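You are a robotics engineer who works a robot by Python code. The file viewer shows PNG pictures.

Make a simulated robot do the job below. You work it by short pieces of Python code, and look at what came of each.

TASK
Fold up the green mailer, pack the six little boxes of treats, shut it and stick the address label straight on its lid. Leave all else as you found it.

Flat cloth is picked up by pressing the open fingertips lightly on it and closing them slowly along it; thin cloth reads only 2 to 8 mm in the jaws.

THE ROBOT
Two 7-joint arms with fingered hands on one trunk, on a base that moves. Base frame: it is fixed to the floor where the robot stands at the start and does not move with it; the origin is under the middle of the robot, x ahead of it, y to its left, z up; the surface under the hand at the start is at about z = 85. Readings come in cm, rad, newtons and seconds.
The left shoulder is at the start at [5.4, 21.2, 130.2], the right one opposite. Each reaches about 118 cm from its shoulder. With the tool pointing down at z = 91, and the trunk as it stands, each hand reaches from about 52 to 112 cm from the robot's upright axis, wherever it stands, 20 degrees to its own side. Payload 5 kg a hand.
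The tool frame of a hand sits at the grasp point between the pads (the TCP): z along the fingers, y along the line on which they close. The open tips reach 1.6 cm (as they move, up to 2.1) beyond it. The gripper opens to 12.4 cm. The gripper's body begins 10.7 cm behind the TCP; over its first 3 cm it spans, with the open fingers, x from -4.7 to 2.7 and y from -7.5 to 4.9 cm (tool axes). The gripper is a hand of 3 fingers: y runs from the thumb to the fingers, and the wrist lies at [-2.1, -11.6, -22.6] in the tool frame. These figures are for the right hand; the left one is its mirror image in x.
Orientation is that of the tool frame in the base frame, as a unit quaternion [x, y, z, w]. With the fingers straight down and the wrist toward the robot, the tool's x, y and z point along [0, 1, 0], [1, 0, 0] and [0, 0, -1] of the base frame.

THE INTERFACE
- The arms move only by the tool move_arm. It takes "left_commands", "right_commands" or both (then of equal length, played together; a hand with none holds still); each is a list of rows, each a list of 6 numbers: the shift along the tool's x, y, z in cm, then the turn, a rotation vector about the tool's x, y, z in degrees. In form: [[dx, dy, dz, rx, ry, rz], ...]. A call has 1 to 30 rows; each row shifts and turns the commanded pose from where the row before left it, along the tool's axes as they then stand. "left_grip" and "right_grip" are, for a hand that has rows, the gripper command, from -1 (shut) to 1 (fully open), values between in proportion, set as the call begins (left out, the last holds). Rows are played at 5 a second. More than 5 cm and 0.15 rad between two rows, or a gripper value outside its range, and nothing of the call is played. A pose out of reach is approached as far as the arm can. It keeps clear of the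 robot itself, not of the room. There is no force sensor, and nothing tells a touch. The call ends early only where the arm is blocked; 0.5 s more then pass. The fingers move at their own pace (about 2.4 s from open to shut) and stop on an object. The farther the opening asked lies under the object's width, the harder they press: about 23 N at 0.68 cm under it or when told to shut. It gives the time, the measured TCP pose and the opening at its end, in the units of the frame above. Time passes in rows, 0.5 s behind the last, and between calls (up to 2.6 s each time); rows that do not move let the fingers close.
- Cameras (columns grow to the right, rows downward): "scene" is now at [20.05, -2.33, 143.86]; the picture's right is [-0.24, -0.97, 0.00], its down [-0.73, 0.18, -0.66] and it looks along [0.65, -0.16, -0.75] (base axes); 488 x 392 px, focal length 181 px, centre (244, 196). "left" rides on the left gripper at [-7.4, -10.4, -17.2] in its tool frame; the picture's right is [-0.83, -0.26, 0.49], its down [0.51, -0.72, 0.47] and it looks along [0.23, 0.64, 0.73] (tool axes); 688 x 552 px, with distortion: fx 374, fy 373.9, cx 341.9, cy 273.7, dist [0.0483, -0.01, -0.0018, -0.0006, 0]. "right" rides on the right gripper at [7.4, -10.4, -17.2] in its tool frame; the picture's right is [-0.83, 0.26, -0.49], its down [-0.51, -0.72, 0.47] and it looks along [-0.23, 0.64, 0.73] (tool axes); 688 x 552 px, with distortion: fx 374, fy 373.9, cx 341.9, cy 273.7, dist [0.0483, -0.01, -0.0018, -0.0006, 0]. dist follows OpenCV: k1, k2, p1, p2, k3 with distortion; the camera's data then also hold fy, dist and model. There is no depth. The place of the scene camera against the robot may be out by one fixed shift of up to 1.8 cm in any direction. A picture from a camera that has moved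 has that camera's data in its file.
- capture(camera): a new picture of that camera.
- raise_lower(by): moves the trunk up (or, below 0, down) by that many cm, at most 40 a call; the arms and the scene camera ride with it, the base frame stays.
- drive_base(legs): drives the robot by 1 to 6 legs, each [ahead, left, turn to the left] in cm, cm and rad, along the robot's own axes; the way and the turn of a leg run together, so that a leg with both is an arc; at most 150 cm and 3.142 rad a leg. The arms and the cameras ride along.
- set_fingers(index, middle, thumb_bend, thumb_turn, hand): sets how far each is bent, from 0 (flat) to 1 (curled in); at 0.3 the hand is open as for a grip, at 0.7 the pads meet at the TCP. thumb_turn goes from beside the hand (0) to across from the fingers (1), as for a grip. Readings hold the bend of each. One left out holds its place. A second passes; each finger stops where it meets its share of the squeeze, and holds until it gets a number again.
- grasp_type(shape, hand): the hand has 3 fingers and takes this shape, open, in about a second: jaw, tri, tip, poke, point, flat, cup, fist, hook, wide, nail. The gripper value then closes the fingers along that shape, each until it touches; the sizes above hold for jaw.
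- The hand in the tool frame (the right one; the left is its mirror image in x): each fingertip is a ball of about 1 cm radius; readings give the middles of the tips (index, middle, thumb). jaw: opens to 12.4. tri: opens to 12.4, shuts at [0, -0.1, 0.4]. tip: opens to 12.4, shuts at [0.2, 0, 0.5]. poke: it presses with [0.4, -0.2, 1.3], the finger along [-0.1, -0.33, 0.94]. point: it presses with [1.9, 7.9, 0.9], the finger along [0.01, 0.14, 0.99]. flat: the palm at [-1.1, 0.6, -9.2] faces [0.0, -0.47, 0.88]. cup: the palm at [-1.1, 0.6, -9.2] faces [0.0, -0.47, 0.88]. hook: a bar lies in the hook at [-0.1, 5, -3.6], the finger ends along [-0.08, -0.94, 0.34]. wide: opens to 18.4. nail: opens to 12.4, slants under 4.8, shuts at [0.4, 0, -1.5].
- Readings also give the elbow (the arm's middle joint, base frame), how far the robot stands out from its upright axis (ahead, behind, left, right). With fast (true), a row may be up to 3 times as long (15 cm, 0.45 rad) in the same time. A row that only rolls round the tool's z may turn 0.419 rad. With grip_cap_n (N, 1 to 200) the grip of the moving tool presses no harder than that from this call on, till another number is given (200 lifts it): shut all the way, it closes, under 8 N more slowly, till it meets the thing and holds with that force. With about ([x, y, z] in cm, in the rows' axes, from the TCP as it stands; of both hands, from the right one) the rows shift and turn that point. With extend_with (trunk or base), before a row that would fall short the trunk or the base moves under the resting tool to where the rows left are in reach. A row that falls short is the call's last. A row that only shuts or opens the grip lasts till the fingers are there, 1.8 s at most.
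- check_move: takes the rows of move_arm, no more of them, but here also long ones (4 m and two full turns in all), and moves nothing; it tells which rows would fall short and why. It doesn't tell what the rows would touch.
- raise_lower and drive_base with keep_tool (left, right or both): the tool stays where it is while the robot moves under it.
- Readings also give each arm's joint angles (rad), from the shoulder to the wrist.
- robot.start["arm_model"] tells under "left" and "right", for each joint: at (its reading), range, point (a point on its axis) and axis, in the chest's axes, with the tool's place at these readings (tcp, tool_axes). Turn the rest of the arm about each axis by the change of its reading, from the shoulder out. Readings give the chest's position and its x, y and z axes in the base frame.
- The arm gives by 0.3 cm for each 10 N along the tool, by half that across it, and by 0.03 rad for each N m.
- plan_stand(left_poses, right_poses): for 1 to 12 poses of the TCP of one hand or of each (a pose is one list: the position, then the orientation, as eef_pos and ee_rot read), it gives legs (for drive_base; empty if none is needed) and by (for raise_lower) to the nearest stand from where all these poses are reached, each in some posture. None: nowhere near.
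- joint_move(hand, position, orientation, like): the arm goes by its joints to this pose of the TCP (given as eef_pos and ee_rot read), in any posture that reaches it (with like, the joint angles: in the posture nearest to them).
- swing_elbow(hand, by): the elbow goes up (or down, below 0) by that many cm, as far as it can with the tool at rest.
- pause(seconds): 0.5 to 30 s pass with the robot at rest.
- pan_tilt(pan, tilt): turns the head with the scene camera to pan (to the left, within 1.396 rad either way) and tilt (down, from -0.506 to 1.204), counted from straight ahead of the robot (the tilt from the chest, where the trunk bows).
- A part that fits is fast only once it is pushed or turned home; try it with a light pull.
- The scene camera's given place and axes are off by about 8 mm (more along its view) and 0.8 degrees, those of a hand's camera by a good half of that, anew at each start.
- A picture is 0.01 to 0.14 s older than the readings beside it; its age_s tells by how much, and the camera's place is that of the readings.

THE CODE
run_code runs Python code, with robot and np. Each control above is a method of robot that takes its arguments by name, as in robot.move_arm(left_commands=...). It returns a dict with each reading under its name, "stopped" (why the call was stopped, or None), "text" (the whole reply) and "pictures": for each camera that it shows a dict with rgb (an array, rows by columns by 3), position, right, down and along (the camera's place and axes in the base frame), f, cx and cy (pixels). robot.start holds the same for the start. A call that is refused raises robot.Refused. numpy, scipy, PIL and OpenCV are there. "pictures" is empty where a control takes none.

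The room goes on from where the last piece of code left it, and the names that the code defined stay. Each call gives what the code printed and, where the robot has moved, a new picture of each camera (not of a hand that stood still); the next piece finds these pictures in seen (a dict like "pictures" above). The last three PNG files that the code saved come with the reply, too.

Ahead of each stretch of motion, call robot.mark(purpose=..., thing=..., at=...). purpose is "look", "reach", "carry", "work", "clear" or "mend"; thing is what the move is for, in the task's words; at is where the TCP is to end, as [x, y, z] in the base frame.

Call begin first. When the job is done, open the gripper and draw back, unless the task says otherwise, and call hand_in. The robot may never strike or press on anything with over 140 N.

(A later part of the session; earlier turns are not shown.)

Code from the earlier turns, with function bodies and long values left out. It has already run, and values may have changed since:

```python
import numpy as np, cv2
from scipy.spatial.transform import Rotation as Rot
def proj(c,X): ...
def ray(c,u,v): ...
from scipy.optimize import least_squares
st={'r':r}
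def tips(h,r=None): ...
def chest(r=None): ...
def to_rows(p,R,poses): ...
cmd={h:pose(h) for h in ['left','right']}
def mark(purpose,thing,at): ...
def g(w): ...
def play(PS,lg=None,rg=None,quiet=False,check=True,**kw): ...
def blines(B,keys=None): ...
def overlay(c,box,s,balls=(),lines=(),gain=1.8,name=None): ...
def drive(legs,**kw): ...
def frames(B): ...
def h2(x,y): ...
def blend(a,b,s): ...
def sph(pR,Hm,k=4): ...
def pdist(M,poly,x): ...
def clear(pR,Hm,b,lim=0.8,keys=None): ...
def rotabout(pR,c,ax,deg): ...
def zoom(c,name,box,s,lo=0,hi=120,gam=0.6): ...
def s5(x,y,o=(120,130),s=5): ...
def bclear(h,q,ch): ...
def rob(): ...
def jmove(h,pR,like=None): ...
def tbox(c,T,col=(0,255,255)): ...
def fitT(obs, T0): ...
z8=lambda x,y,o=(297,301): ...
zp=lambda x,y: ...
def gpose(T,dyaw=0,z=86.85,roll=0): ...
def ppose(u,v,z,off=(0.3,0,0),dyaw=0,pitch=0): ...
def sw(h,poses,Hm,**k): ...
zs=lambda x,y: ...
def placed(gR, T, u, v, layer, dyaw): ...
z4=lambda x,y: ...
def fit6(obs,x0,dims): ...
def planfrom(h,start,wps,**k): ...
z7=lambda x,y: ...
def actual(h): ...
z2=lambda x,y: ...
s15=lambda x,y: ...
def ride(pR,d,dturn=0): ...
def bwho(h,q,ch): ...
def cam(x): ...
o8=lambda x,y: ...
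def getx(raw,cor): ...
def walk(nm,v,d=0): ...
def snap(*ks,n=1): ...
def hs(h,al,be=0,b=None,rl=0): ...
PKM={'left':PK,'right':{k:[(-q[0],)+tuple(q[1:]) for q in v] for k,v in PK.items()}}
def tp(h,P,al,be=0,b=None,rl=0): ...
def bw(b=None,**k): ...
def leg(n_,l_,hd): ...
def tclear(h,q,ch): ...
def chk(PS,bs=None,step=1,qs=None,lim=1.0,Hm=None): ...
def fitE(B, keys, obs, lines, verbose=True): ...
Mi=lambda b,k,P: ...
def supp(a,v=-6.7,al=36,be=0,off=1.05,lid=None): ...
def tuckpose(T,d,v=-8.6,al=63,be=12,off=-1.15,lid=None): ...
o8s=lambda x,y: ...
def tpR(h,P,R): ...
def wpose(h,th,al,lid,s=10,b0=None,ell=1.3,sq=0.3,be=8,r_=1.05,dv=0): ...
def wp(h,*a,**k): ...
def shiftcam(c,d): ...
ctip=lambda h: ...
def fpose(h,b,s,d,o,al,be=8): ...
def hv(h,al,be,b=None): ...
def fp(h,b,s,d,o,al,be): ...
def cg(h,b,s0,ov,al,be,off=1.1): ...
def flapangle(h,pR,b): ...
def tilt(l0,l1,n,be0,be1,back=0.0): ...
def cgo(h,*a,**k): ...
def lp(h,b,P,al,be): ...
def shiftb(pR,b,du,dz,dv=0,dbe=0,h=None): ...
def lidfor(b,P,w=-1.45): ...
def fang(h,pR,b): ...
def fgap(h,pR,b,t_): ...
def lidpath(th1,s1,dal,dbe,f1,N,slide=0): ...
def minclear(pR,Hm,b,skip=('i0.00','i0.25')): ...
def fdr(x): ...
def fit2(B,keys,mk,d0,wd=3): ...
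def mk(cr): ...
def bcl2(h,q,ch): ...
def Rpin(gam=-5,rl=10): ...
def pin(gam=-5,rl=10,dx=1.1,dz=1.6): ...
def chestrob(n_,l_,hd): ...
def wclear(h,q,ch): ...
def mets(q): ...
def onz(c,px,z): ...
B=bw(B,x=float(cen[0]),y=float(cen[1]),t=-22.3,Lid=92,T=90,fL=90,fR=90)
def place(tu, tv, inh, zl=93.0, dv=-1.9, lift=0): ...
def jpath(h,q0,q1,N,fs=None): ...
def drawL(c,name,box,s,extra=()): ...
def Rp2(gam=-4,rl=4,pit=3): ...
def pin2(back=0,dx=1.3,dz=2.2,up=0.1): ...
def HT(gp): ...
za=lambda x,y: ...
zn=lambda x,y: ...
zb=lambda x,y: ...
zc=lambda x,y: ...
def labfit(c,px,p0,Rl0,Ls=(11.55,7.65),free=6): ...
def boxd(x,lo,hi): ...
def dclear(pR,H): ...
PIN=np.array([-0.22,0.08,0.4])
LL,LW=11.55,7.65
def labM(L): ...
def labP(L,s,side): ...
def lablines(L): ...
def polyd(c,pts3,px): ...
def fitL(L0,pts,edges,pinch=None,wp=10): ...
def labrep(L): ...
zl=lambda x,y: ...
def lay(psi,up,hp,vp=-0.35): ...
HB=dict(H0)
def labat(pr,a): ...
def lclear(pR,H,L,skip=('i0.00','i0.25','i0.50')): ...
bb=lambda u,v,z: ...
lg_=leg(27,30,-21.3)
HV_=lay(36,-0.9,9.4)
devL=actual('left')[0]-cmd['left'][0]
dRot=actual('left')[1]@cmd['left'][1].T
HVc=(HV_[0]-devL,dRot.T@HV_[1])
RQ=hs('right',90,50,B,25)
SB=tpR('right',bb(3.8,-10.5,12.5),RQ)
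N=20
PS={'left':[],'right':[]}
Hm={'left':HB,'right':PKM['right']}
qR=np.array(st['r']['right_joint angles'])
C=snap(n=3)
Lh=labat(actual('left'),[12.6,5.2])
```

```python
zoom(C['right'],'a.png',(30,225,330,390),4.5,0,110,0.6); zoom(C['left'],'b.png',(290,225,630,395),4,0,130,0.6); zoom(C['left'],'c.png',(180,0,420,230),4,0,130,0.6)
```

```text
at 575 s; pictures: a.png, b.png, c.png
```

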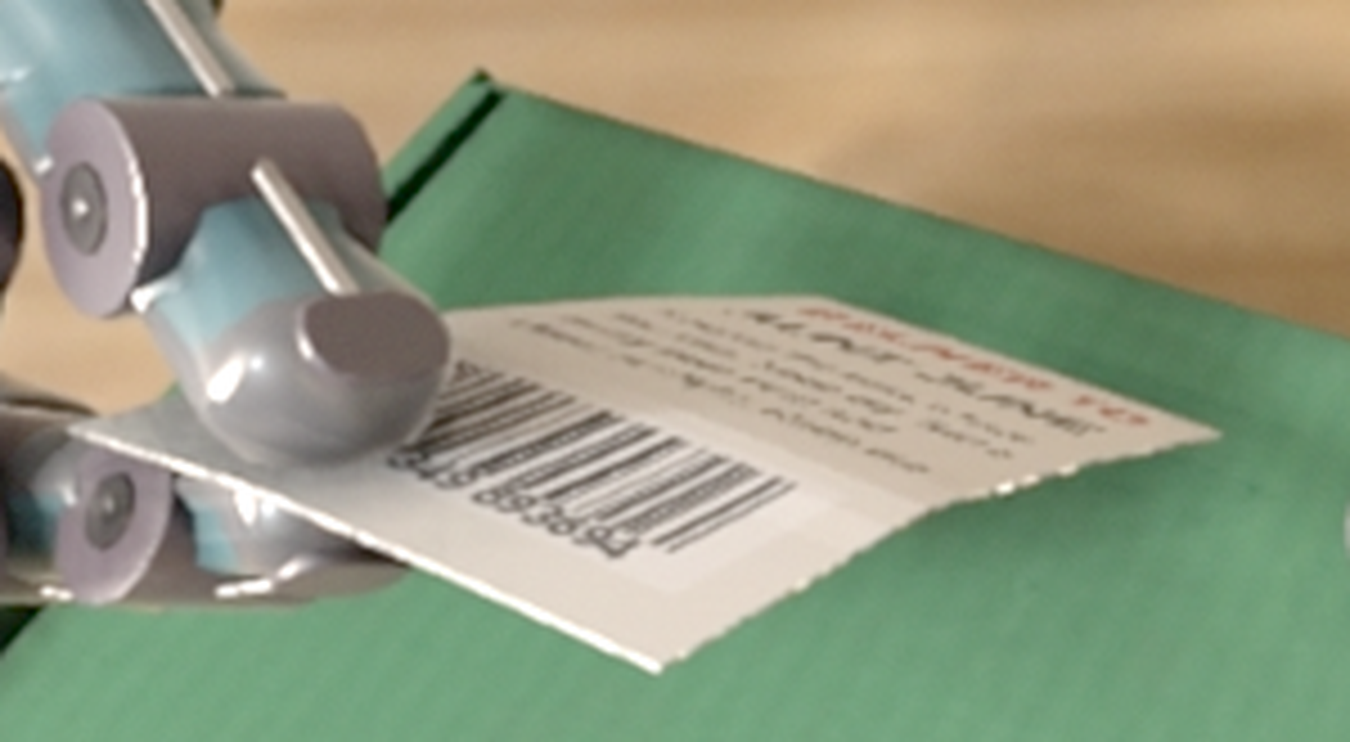

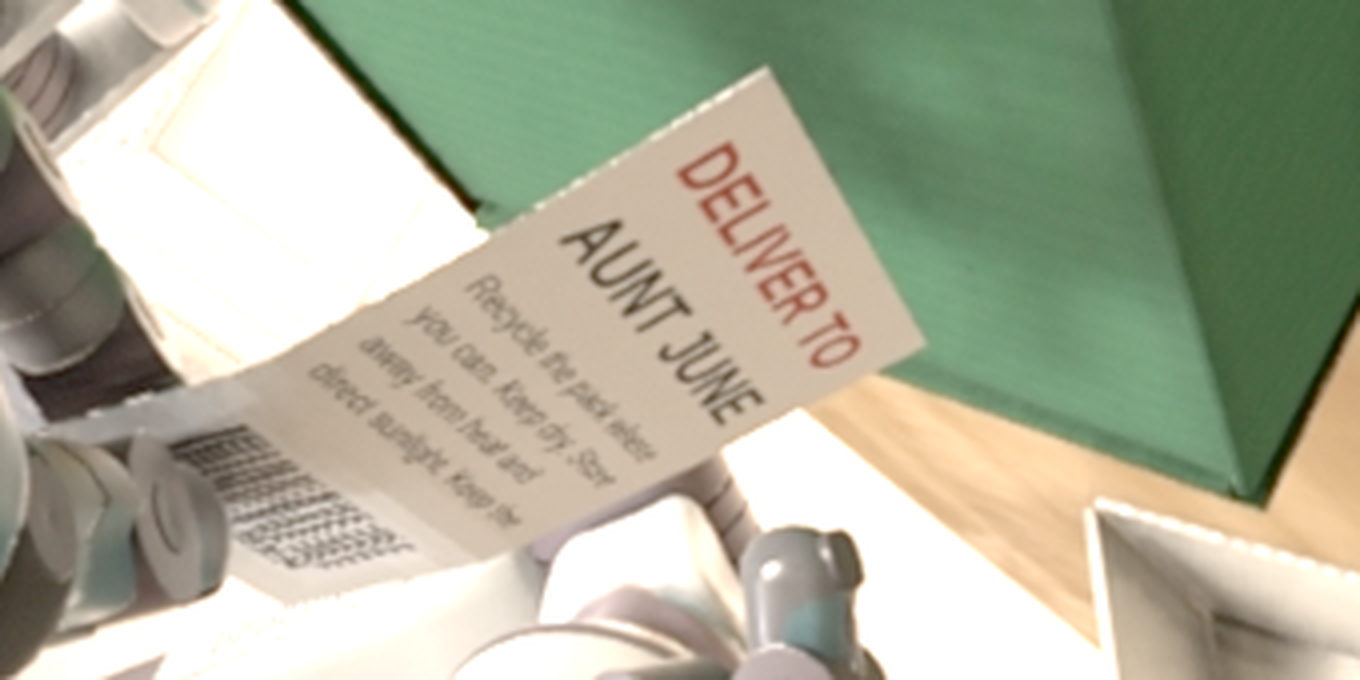

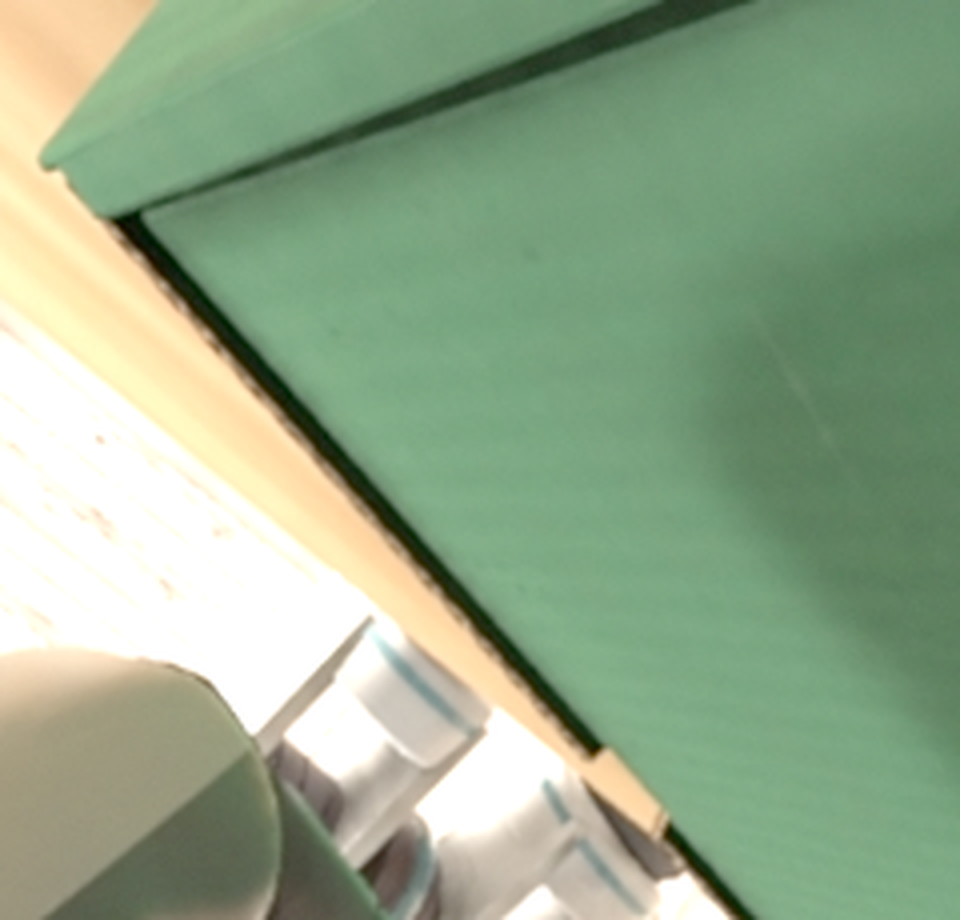

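```python
za=lambda x,y:s5(x,y,(30,225),4.5); zb=lambda x,y:s5(x,y,(290,225),4); zc=lambda x,y:s5(x,y,(180,0),4)
cl=C['left']; pmL=(np.array(tips('left')[0])+np.array(tips('left')[2]))/2
def lined(c,A_,B_,px):
    n_=np.cross(A_-c['position'],B_-c['position']); n_/=np.linalg.norm(n_); return c['f']*(ray(c,*px)@n_)
def unpack(x):
    global LL,LW
    LL,LW=x[8],x[9]
    L=dict(p=Lh['p']+x[:3],R=Rot.from_rotvec(x[3:6]).as_matrix()@Lh['R'],a=x[6:8]*57.3); b=bw(B,x=x[10],y=x[11],t=x[12],z=x[16]); return L,b,x[13:16]
def f(x):
    L,b,d=unpack(x); cr=shiftcam(C['right'],d); Mb=frames(b)['base']; bp_=lambda u,v,z:(Mb@[u,v,z,1])[:3]; o=[]
    for c,s,sd,px in ((cl,LL,0,zb(766,66)),(cl,LL,1,zb(927,345)),(cr,0,0,za(70,430)),(cr,0,1,za(658,673)),(cr,LL,1,za(1224,433)),(cr,LL,0,za(822,298))): o+=list(proj(c,labP(L,s,sd))-np.array(px))
    for c,sd,P in ((cl,0,[zb(100,413),zb(230,375),zb(400,290),zb(600,172)]),(cl,1,[zb(330,597),zb(480,560),zb(720,448)]),(cr,1,[za(800,588),za(930,513),za(1080,468)]),(cr,0,[za(470,312),za(640,296)])):
        E=[labP(L,s,sd) for s in np.linspace(0,LL,13)]; o+=[polyd(c,E,px) for px in P]
    n0=len(o)
    for c,P,px in ((cl,(-8.29,12.89,7.9),zc(42,162)),(cl,(8.29,-12.89,7.9),zb(1263,508)),(cl,(-8.29,-12.89,7.9),zb(478,225)),(cr,(8.29,12.89,7.9),za(481,68)),(cl,(8.29,-12.89,-0.1),h2(1308,506))): o+=list(proj(c,bp_(*P))-np.array(px))
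    o+=[lined(cr,bp_(8.25,-12,7.85),bp_(8.25,12,7.85),px) for px in (za(600,115),za(1340,335))]
    o+=[lined(cr,bp_(-8.3,-12,7.8),bp_(-8.3,12,7.8),px) for px in (h2(10,877),h2(400,1103))]
    o+=[lined(cr,bp_(-8,-12.89,7.9),bp_(8,-12.89,7.9),px) for px in (h2(660,1100),h2(745,870))][:0]
    o+=list(0.5*(proj(cl,np.array(tips('right')[0])+d)-np.array(zb(800,578))))
    return np.r_[o,6*(L['R'].T@(pmL-L['p']))[2],2*d,3*(x[16]-85.2),0.01*(x-x0)]
x0=np.r_[np.zeros(6),12.6/57.3,5.2/57.3,11.4,7.55,B['x'],B['y'],B['t'],0,0,0,85.2]
s_=least_squares(f,x0,loss='soft_l1',f_scale=1.5); L,b1,d1=unpack(s_.x); print(s_.fun[:-17].round(1)); print('size',round(LL,2),round(LW,2),'a',L['a'].round(1),'box',[round(b1[k],2) for k in 'xytz'],'dR',d1.round(2)); labrep(L); print('pinch in label',(L['R'].T@(pmL-L['p'])).round(2))
print([Mi(b1,'base',labP(L,s,sd)).round(2) for s,sd in ((0,0),(0,1),(LL,1),(LL,0))])
```

```text
[ 0.6  0.5 -0.3 -0.3 -0.1 -1.2  0.1  0.5 -0.1  0.2 -0.3  0.1 -0.7 -0.2  0.9  0.3  0.7 -0.3 -1.1 -0.3  0.3  1.  -0.7 -0.6 -0.6  0.9 -0.3 -0.5 -0.9
  0.7  0.8  1.   0.6 -2.3 -1.  -0.7 -0.5  0.5  0.8  0.4  2.2  0.3  0.2 -0.1 -0.4]
size 11.4 7.63 a [11.8  4.4] box [np.float64(91.09), np.float64(37.81), np.float64(-22.0), np.float64(85.06)] dR [ 0.17  0.08 -0.05]
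pitch of pieces [38.3, 50.1, 54.6] width axis yaw -22.3 tilt 0.5 far corners [96.43 37.28 94.52] [93.54 30.21 94.46]
pinch in label [ 1.16 -2.32  0.37]
[array([-2.47,  1.47, 17.83]), array([-2.5 , -6.16, 17.76]), array([ 5.12, -6.12,  9.39]), array([5.15, 1.51, 9.46])]
at 575 s; pictures: none, as the robot has not moved
```

```python
LL,LW=11.4,7.63; B=bw(b1,z=85.1); dR=d1; M=frames(B)['base']; u_=M[:3,0]; v_=M[:3,1]; bb=lambda u,v,z: (M@[u,v,z,1])[:3]
A0=actual('left'); LH=dict(p=A0[1].T@(L['p']-A0[0]),R=A0[1].T@L['R'],a=L['a']); Rb=np.c_[u_,v_,[0,0,1]]
ZL=92.95; GR=np.array([1.2,-2.3,0])   # grip point on the label
def lay2(psi,span,hp,uf=6.0,vc=-1.9):
    Rl=Rot.from_rotvec(v_*np.radians(psi)).as_matrix()@Rb; R=Rl@LH['R'].T
    G=bb(uf-span,vc+LW/2+GR[1],0); G[2]=ZL+hp
    return (G-Rl@GR-R@LH['p'],R)
def tocmd(h,pr,A,Cm): # carry the present offset between command and reading
    dq=Cm[1]@A[1].T; return (pr[0]+(Cm[0]-A[0]),dq@pr[1])
G0=Mi(B,'base',L['p']+L['R']@GR); print(G0, G0[2]+85.1-ZL)
seq=[(38.3,6.7,8.5),(38.3,6.7,7.9),(38.5,6.85,7.4),(39.5,7.25,6.85),(41,7.6,6.3),(42.5,7.95,5.75),(44,8.2,5.25),(45,8.3,4.8)]
Cm=cmd['left']; TL_=[lay2(*s) for s in seq]; TL_[0]=blend(A0,TL_[0],0.7); PL=[tocmd('left',x,A0,Cm) for x in TL_]
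offR=ctip('right')-(np.array(tips('right')[0])+dR); r0=ctip('right'); r1=bb(4.4,-2.6,7.85+3.0)+offR
PR=[tpR('right',r0+(r1-r0)*[f,f,f**2],cmd['right'][1]) for f in (0,0,0.08,0.25,0.48,0.72,0.9,1)]
def shapeat(psi,span,hp):
    def f(x): return [2.6*np.cos(np.radians(psi))+3.8*np.sum(np.cos(x))-span,2.6*np.sin(np.radians(psi))+3.8*np.sum(np.sin(x))-min(hp,7.6)]
    x=np.degrees(least_squares(f,[0.9,0.4]).x); return [x[0]-psi,x[1]-x[0]]
for s,t_,r_ in zip(seq,TL_,PR):
    Lx=labat(t_,shapeat(*s)); print(s,np.round(Lx['a']),Mi(B,'base',labP(Lx,LL,0.5)).round(2),clear(t_,HB,B,1.0,['Lid','F','SL','K']),min((round(pdist(m,[(0,0),(LL/3,0),(LL/3,-LW),(0,-LW)],x)-r1_,1),nm) for nm,x,r1_ in sph(r_,PKM['right']) for m in labM(Lx)))
PS={'left':PL,'right':PR}
print(robot.check_move(**{h+'_commands':to_rows(*cmd[h],PS[h]) for h in PS})['text'][:100])
```

```text
[-1.54 -0.83 17.02] 9.1747202384783
(38.3, 6.7, 8.5) [17. -6.] [ 5.75 -2.02  8.95] {} (np.float64(3.9), 'i0.00')
(38.3, 6.7, 7.9) [17. -6.] [ 6.   -1.9   8.15] {} (np.float64(4.0), 'i0.00')
(38.5, 6.85, 7.4) [ 20. -16.] [ 6.   -1.9   7.85] {} (np.float64(3.6), 'i0.00')
(39.5, 7.25, 6.85) [ 19. -27.] [ 6.   -1.9   7.85] {} (np.float64(2.9), 'i0.00')
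(41, 7.6, 6.3) [ 15. -34.] [ 6.   -1.9   7.85] {} (np.float64(2.2), 'i0.00')
(42.5, 7.95, 5.75) [  9. -36.] [ 6.   -1.9   7.85] {} (np.float64(2.2), 'i0.00')
(44, 8.2, 5.25) [  3. -37.] [ 6.   -1.9   7.85] {'Lid:i3.00': 0.97, 'Lid:b0.00': 0.89, 'SL:b0.50': 0.78} (np.float64(1.9), 'i0.00')
(45, 8.3, 4.8) [  0. -41.] [ 6.   -1.9   7.85] {'Lid:i3.00': 0.57, 'Lid:b0.00': 0.46, 'SL:b0.50': 0.34} (np.float64(1.8), 'i0.00')
every row is in reach
left fingertips at the last pose, as now bent (base frame): [[96.0, 9.8, 97.5]
at 575 s; pictures: scene
```

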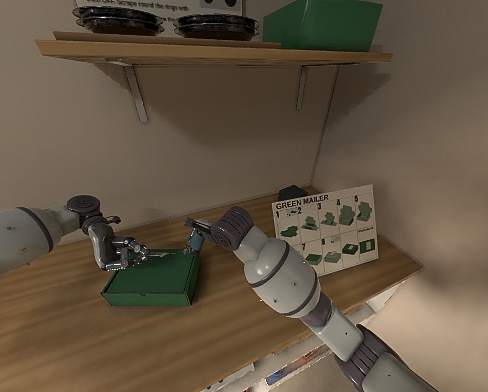

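```python
mark('carry','address label',TL_[-1][0])
play(PS)
C=snap(n=3); cr2=shiftcam(C['right'],dR); Lh=labat(actual('left'),shapeat(*seq[-1]))
tgtL=[np.array([bb(6,1.9,7.87),bb(6,-5.7,7.87),bb(-5.4,-5.7,7.87),bb(-5.4,1.9,7.87),bb(6,1.9,7.87)])]
overlay(C['left'],(150,100,688,500),2.5,(),lablines(Lh)+blines(B,['Lid']),1.8,'l.png'); overlay(cr2,(0,150,500,552),2.7,(),tgtL+blines(B,['Lid']),1.8,'r.png'); zoom(C['scene'],'s.png',(80,200,230,320),8,0,200,0.7)
```

```text
rows 8
left p [89.22 38.67 98.15] dev [-0.55  0.34  0.04] rot [ 0.1  -0.29  0.57] gap 0.0 tip elbow [ 73.69  79.84 118.92] 
   tips [[88.74, 38.33, 97.61], [92.22, 45.14, 99.18], [89.6, 38.1, 98.52]] tool [[-0.36, 0.51, 0.5], [1.25, -0.36, -7.09], [0.03, -0.69, 0.35]] 
   q [1.367, 1.136, -1.335, 1.48, -0.571, 1.798, -0.817]
right p [93.83 32.94 96.01] dev [-0.3   0.06  0.03] rot [-0.07 -0.09 -0.28] gap 0.01 poke elbow [52.22 -6.9  94.22] 
   tips [[94.06, 33.54, 95.99], [92.84, 28.64, 99.88], [93.31, 30.74, 100.53]] tool [[0.51, 0.09, 0.38], [-1.33, -0.36, -5.71], [0.8, -0.46, -4.97]] 
   q [1.038, 0.147, -0.944, 1.883, 0.476, -1.344, 1.269]
at 577 s; pictures: scene, right, left, l.png, r.png, s.png
```

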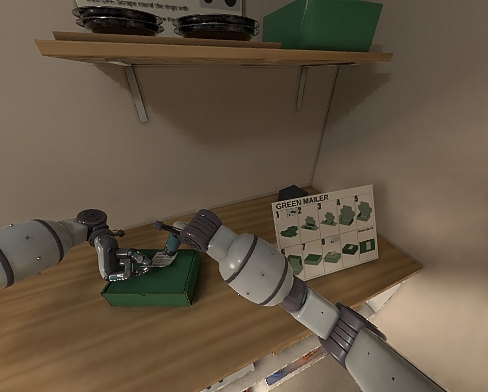

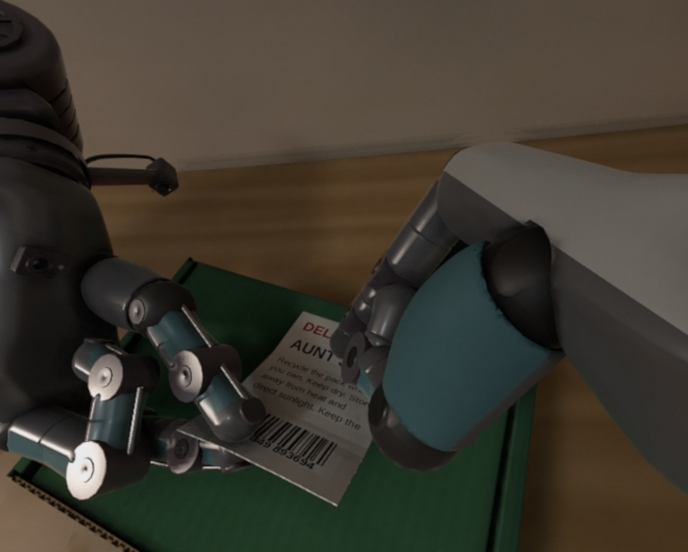

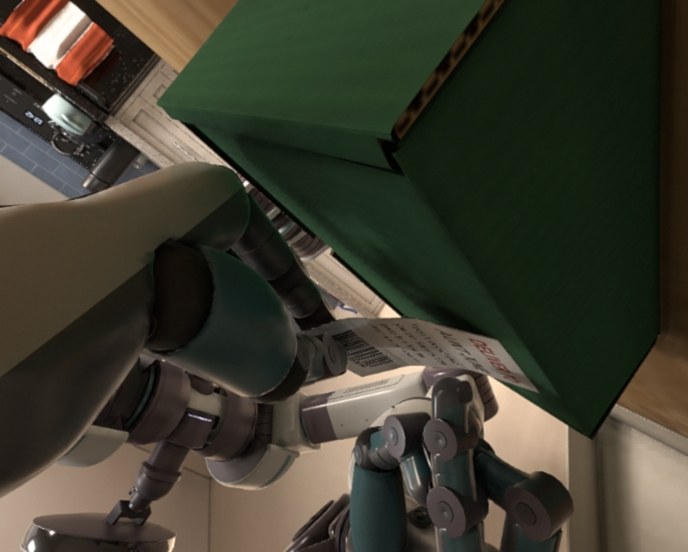

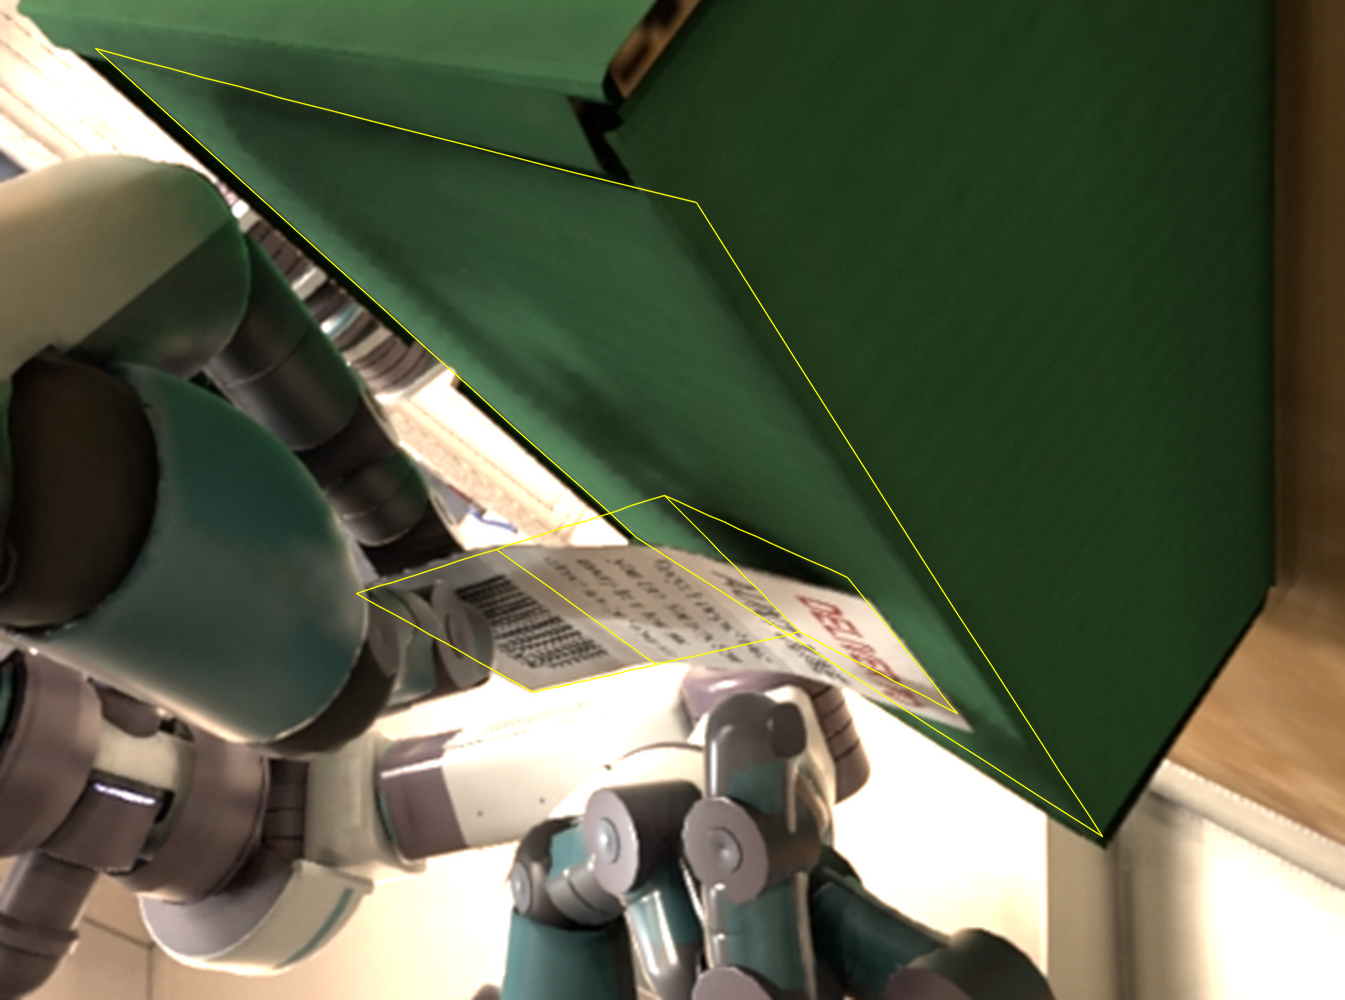

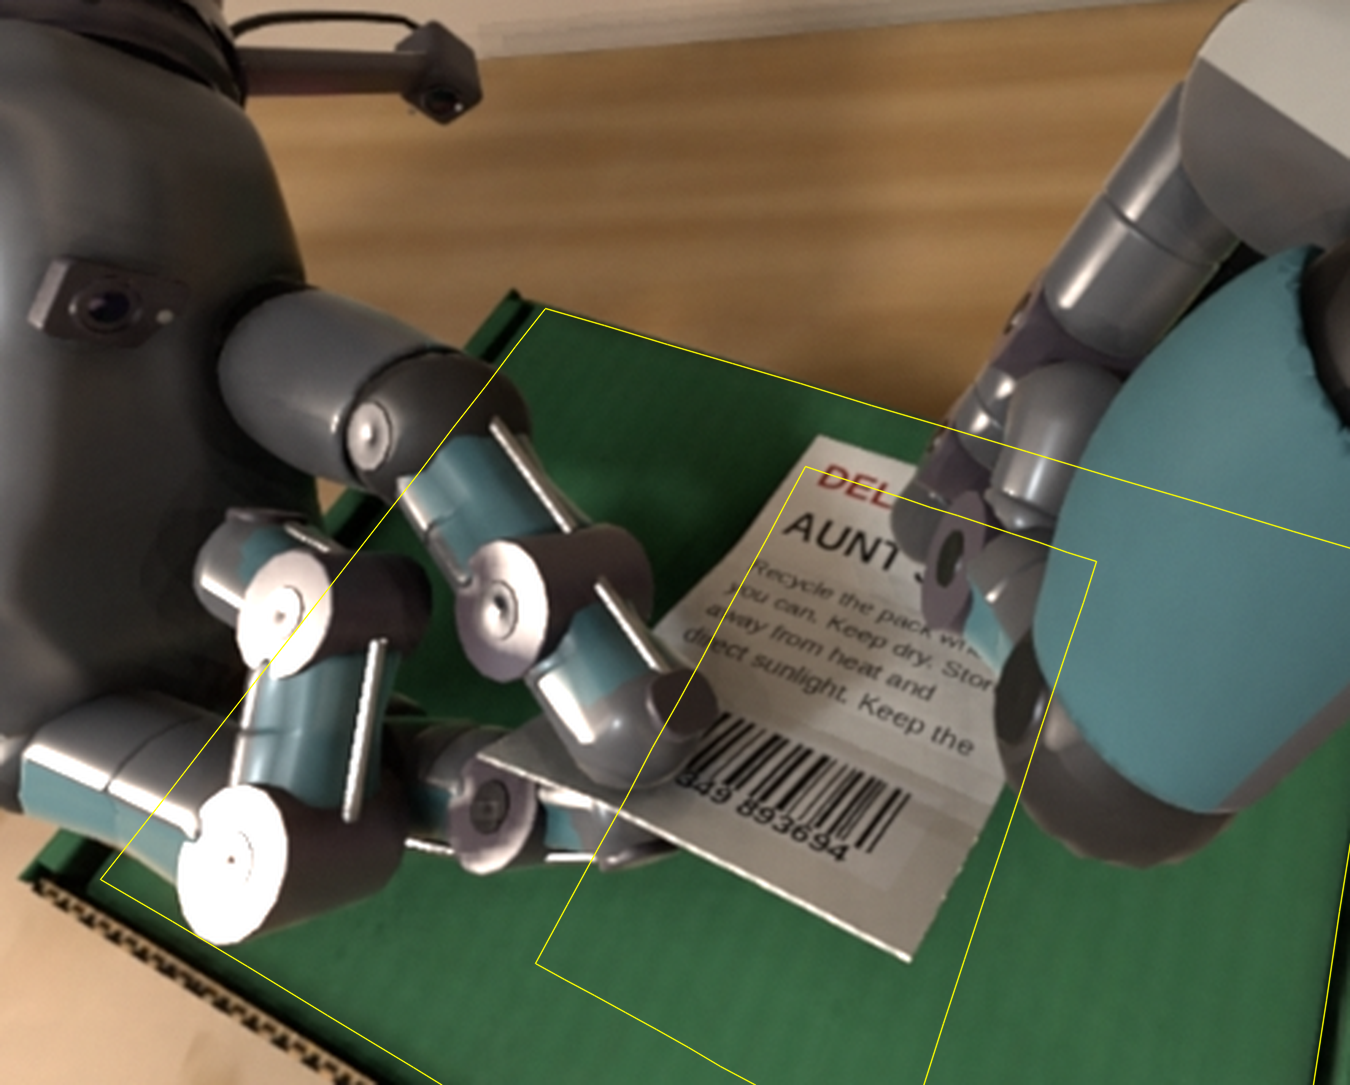

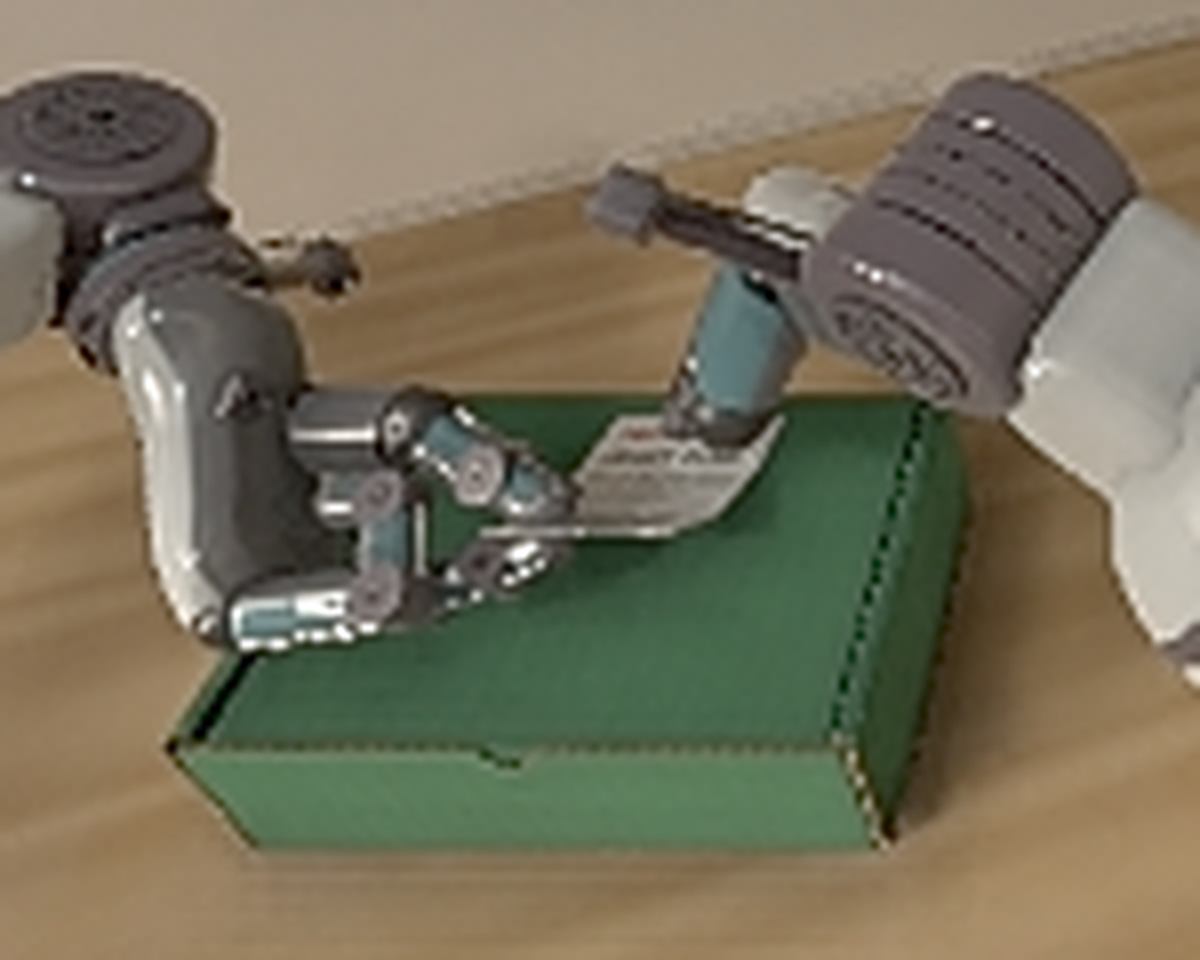

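```python
zl=lambda x,y:s5(x,y,(150,100),2.5); zr=lambda x,y:s5(x,y,(0,150),2.7); zs=lambda x,y:s5(x,y,(80,200),8); cl=C['left']
pmL=(np.array(tips('left')[0])+np.array(tips('left')[2]))/2
L0=labat(actual('left'),[-15,-12])
L=fitL(L0,[(cl,LL,0,zl(850,578)),(cl,LL,1,zl(972,731)),(cr2,0,0,zr(479,757)),(cr2,0,1,zr(910,962)),(cr2,LL,0,zr(821,435))],[(cl,0,[zl(440,565),zl(560,545),zl(660,546),zl(780,565)]),(cl,1,[zl(600,678),zl(740,668),zl(860,693)]),(cr2,0,[zr(660,625),zr(740,548)]),(cr2,1,[zr(985,815),zr(950,885)])])
labrep(L); print([Mi(B,'base',labP(L,s,sd)).round(2) for s,sd in ((0,0),(0,1),(LL,1),(LL,0))], Mi(B,'base',L['p']+L['R']@GR).round(2))
print('R tip',Mi(B,'base',np.array(tips('right')[0])+dR).round(2), proj(cl,np.array(tips('right')[0])+dR), zl(748,738))
print(np.round(proj(cl,bb(8.29,-12.89,7.9))),zl(1105,847),np.round(proj(cr2,bb(8.29,12.89,7.9))),zr(514,290),np.round(proj(cr2,bb(-8.29,12.89,7.9))),zr(18,878))
# rays along the hand's lower outline: height at which they pass the knuckles
for px in ((246,195),(262,212),(290,245),(315,285),(235,172),(200,161)):
    d=ray(cl,*px); print(px,[Mi(B,'base',cl['position']+d*t).round(1) for t in (14,18,22)])
```

```text
res [ 4.   3.6  0.4 -1.4 -2.9  0.5  0.5 -0.7 -5.2  5.3  0.2  0.8  1.5 -1.6 -0.6 -0.8  0.  -0.7  1.4 -1.3 -0.5] a [-18.9 -13.3]
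pitch of pieces [48.2, 29.3, 16.0] width axis yaw -21.0 tilt -0.3 far corners [97.83 37.31 93.02] [95.09 30.19 93.06]
[array([-3.07,  1.94, 13.66]), array([-2.94, -5.69, 13.7 ]), array([ 6.56, -5.56,  7.96]), array([6.43, 2.07, 7.92])] [-2.23 -0.35 12.78]
R tip [ 4.48 -2.7  10.84] [454.85 397.86] (448.7, 394.7)
[593. 439.] (591.5, 438.3) [190. 259.] (189.87037037037035, 256.9074074074074) [  8. 479.] (6.166666666666666, 474.68518518518516)
(246, 195) [array([ 0.2, 10.7,  9.4]), array([-3.4,  9. ,  9. ]), array([-7. ,  7.4,  8.6])]
(262, 212) [array([ 0.6, 10. ,  9.5]), array([-3. ,  8.1,  9.2]), array([-6.5,  6.3,  8.8])]
(290, 245) [array([1.3, 8.7, 9.8]), array([-2. ,  6.5,  9.6]), array([-5.3,  4.2,  9.4])]
(315, 285) [array([ 2.3,  7.4, 10.5]), array([-0.8,  4.8, 10.4]), array([-3.8,  2.2, 10.4])]
(235, 172) [array([-0. , 11.4,  9. ]), array([-3.7,  9.9,  8.5]), array([-7.4,  8.5,  8. ])]
(200, 161) [array([-0.4, 12.4,  9.4]), array([-4.2, 11.2,  9.1]), array([-8. , 10. ,  8.7])]
at 577 s; pictures: none, as the robot has not moved
```

```python
offR=ctip('right')-(np.array(tips('right')[0])+dR); r0=ctip('right'); r1=bb(4.55,-2.1,8.35)+offR
fsq=(0.25,0.48,0.66,0.8,0.9,1,1)
PR=[tpR('right',r0+(r1-r0)*[min(1,2*f),min(1,2*f),f],cmd['right'][1]) for f in fsq]
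cc=cmd['left'][0]+cmd['left'][1]@PIN
PL=[]
for f in fsq:
    k=min(1,f*1.4); p,R=rotabout(cmd['left'],cc,v_,1.5*k); p,R=rotabout((p,R),cc,[0,0,1],-0.5*k); PL.append((p+np.array([0,0,-0.35*k])-u_*0.15*k,R))
mark('work','address label',PR[-1][0])
play({'left':PL,'right':PR})
print('R tip',Mi(B,'base',np.array(tips('right')[0])+dR).round(2),st['r']['right_bend'])
C=snap(n=3); cr2=shiftcam(C['right'],dR)
overlay(C['left'],(250,260,620,460),3.5,(),tgtL,1.8,'l.png'); overlay(cr2,(0,150,500,552),2.7,(),tgtL+blines(B,['Lid']),1.8,'r.png'); zoom(C['scene'],'s.png',(80,200,230,320),8,0,200,0.7)
```

```text
rows 7
left p [88.94 38.7  97.75] dev [-0.7   0.32 -0.01] rot [-0.06 -0.58  0.73] gap 0.0 tip elbow [ 73.95  79.69 118.18] 
   tips [[88.45, 38.38, 97.21], [91.99, 45.16, 98.77], [89.4, 38.17, 98.02]] tool [[-0.36, 0.51, 0.5], [1.25, -0.36, -7.09], [-0.07, -0.7, 0.27]] 
   q [1.361, 1.127, -1.34, 1.468, -0.567, 1.81, -0.808]
right p [94.16 33.59 94.22] dev [-0.27  0.18  0.73] rot [ 0.19 -0.49 -0.34] gap 0.01 poke elbow [51.71 -6.07 93.58] 
   tips [[94.27, 34.08, 94.23], [93.14, 29.27, 98.06], [93.61, 31.37, 98.73]] tool [[0.41, -0.01, 0.29], [-1.33, -0.36, -5.71], [0.8, -0.46, -4.97]] 
   q [1.016, 0.143, -0.953, 1.857, 0.456, -1.3, 1.258]
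R tip [ 4.46 -2.12  9.08] [0.71, 0.93, 1.0, 1.0]
at 579 s; pictures: scene, right, left, l.png, r.png, s.png
```

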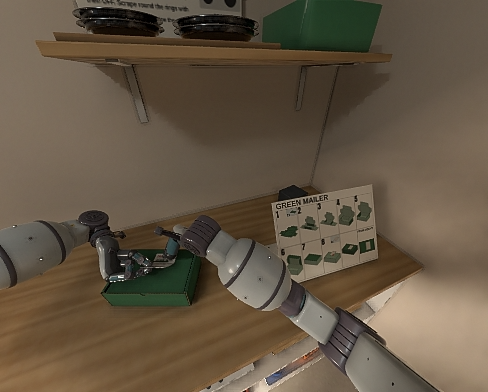

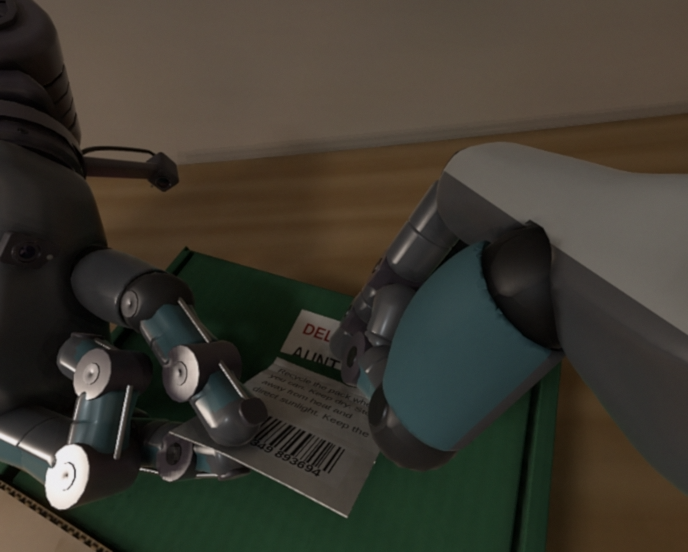

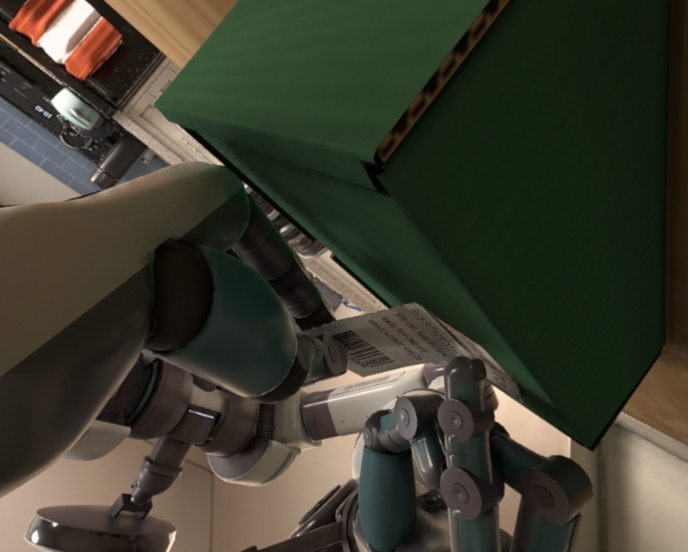

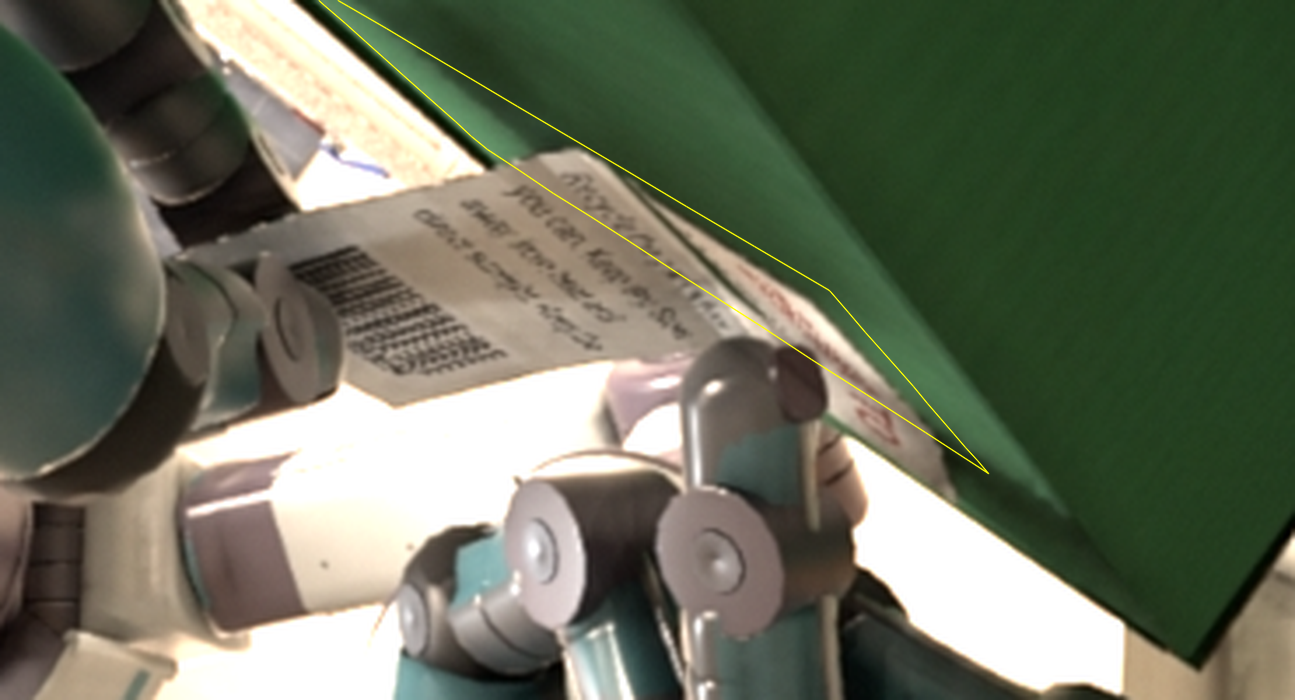

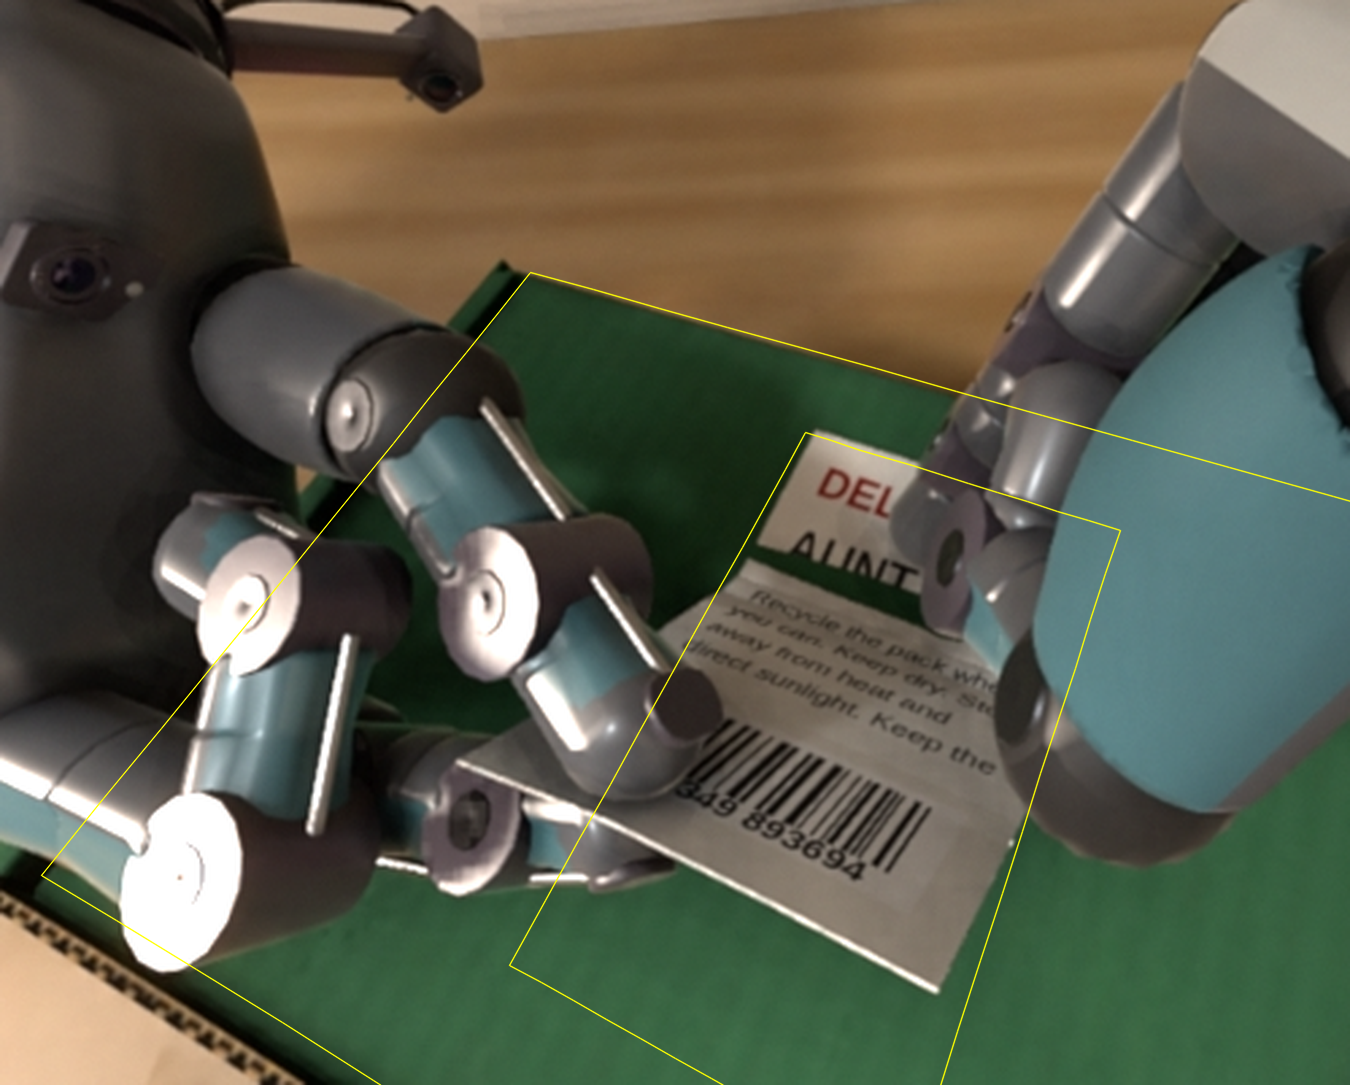

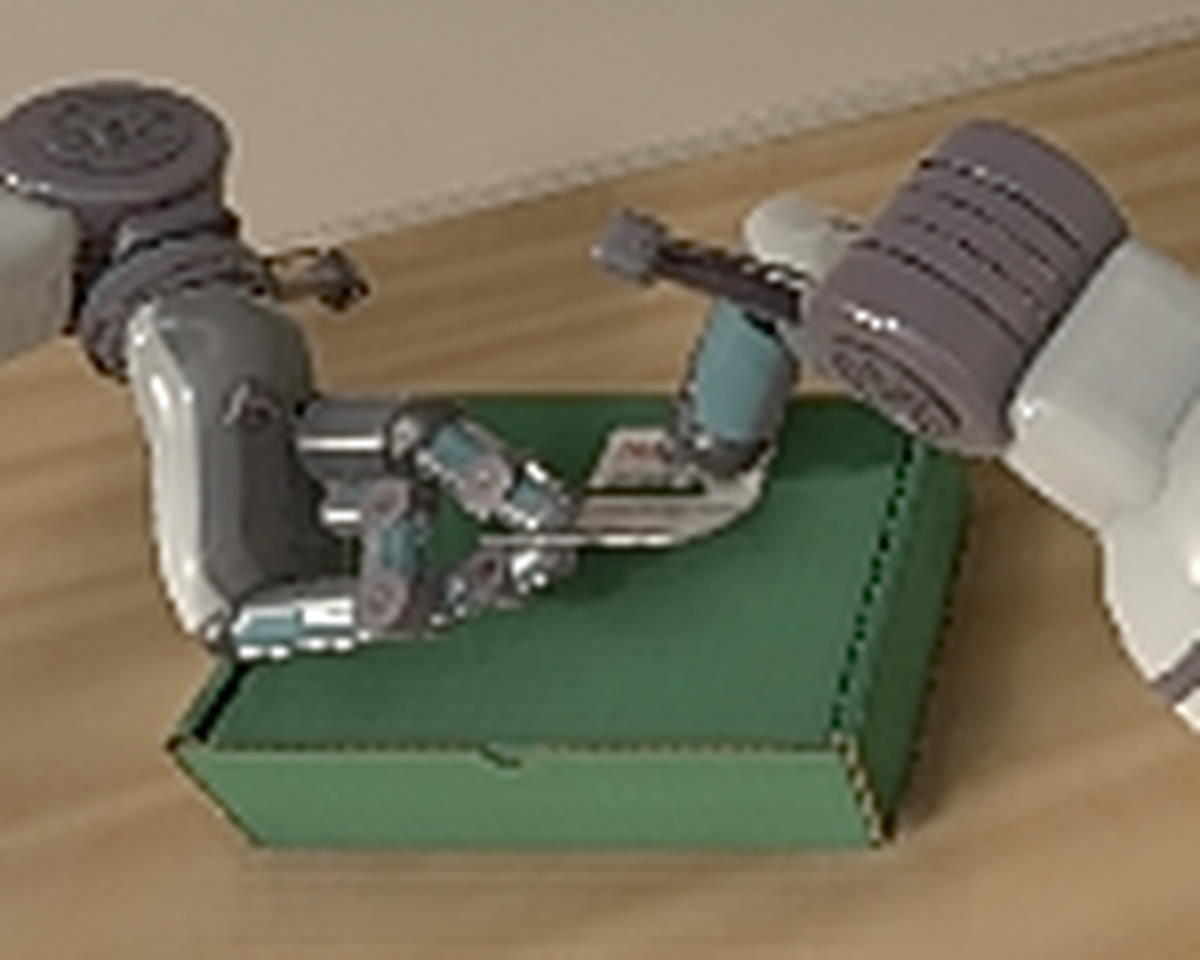

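```python
p,R=cmd['left']; dl=-u_*0.67+np.array([0,0,0.74])
way=[dl*0.6,dl*1.4,dl*2.3,dl*3.1+v_*0.3,dl*3.6+v_*1.3,dl*3.8+v_*3+[0,0,0.5],dl*3.8+v_*5+[0,0,1.2],dl*3.8+v_*7+[0,0,2],dl*3.8+v_*8.3+[0,0,2.5]]
PL=[(p+w,R) for w in way]
mark('clear','address label',PL[-1][0])
play({'left':[cmd['left']]},lg=g(2.4))
print(st['r']['left_finger_gap'])
if st['r']['left_finger_gap']>1.2:
    play({'left':PL})
C=snap(n=3); cr2=shiftcam(C['right'],dR)
overlay(C['left'],(150,60,688,460),2.4,(),tgtL,1.8,'l.png'); overlay(cr2,(0,150,500,552),2.7,(),tgtL+blines(B,['Lid']),1.8,'r.png'); zoom(C['scene'],'s.png',(80,200,230,320),8,0,200,0.7)
```

```text
rows 1
left p [89.   38.68 97.77] dev [-0.64  0.3   0.01] rot [-0.1  -0.94  0.72] gap 3.29 tip elbow [ 73.73  79.73 118.3 ] 
   tips [[86.66, 39.31, 96.42], [91.73, 43.97, 99.01], [90.7, 37.56, 98.86]] tool [[-0.11, 2.73, 0.47], [1.28, -0.66, -5.91], [0.02, -2.3, 0.25]] 
   q [1.363, 1.127, -1.339, 1.47, -0.567, 1.808, -0.808]
3.29
rows 9
left p [ 89.58  47.47 103.09] dev [-0.81  0.44  0.02] rot [ 0.07 -0.77  0.81] gap 2.67 tip elbow [ 71.01  83.5  121.8 ] 
   tips [[87.68, 47.86, 101.9], [92.12, 52.68, 104.28], [91.29, 46.35, 104.17]] tool [[-0.21, 2.21, 0.48], [1.28, -0.52, -5.76], [0.02, -2.3, 0.25]] 
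   q [1.405, 1.253, -1.326, 1.461, -0.534, 1.948, -0.826]
at 583 s; pictures: scene, left, l.png, r.png, s.png
```

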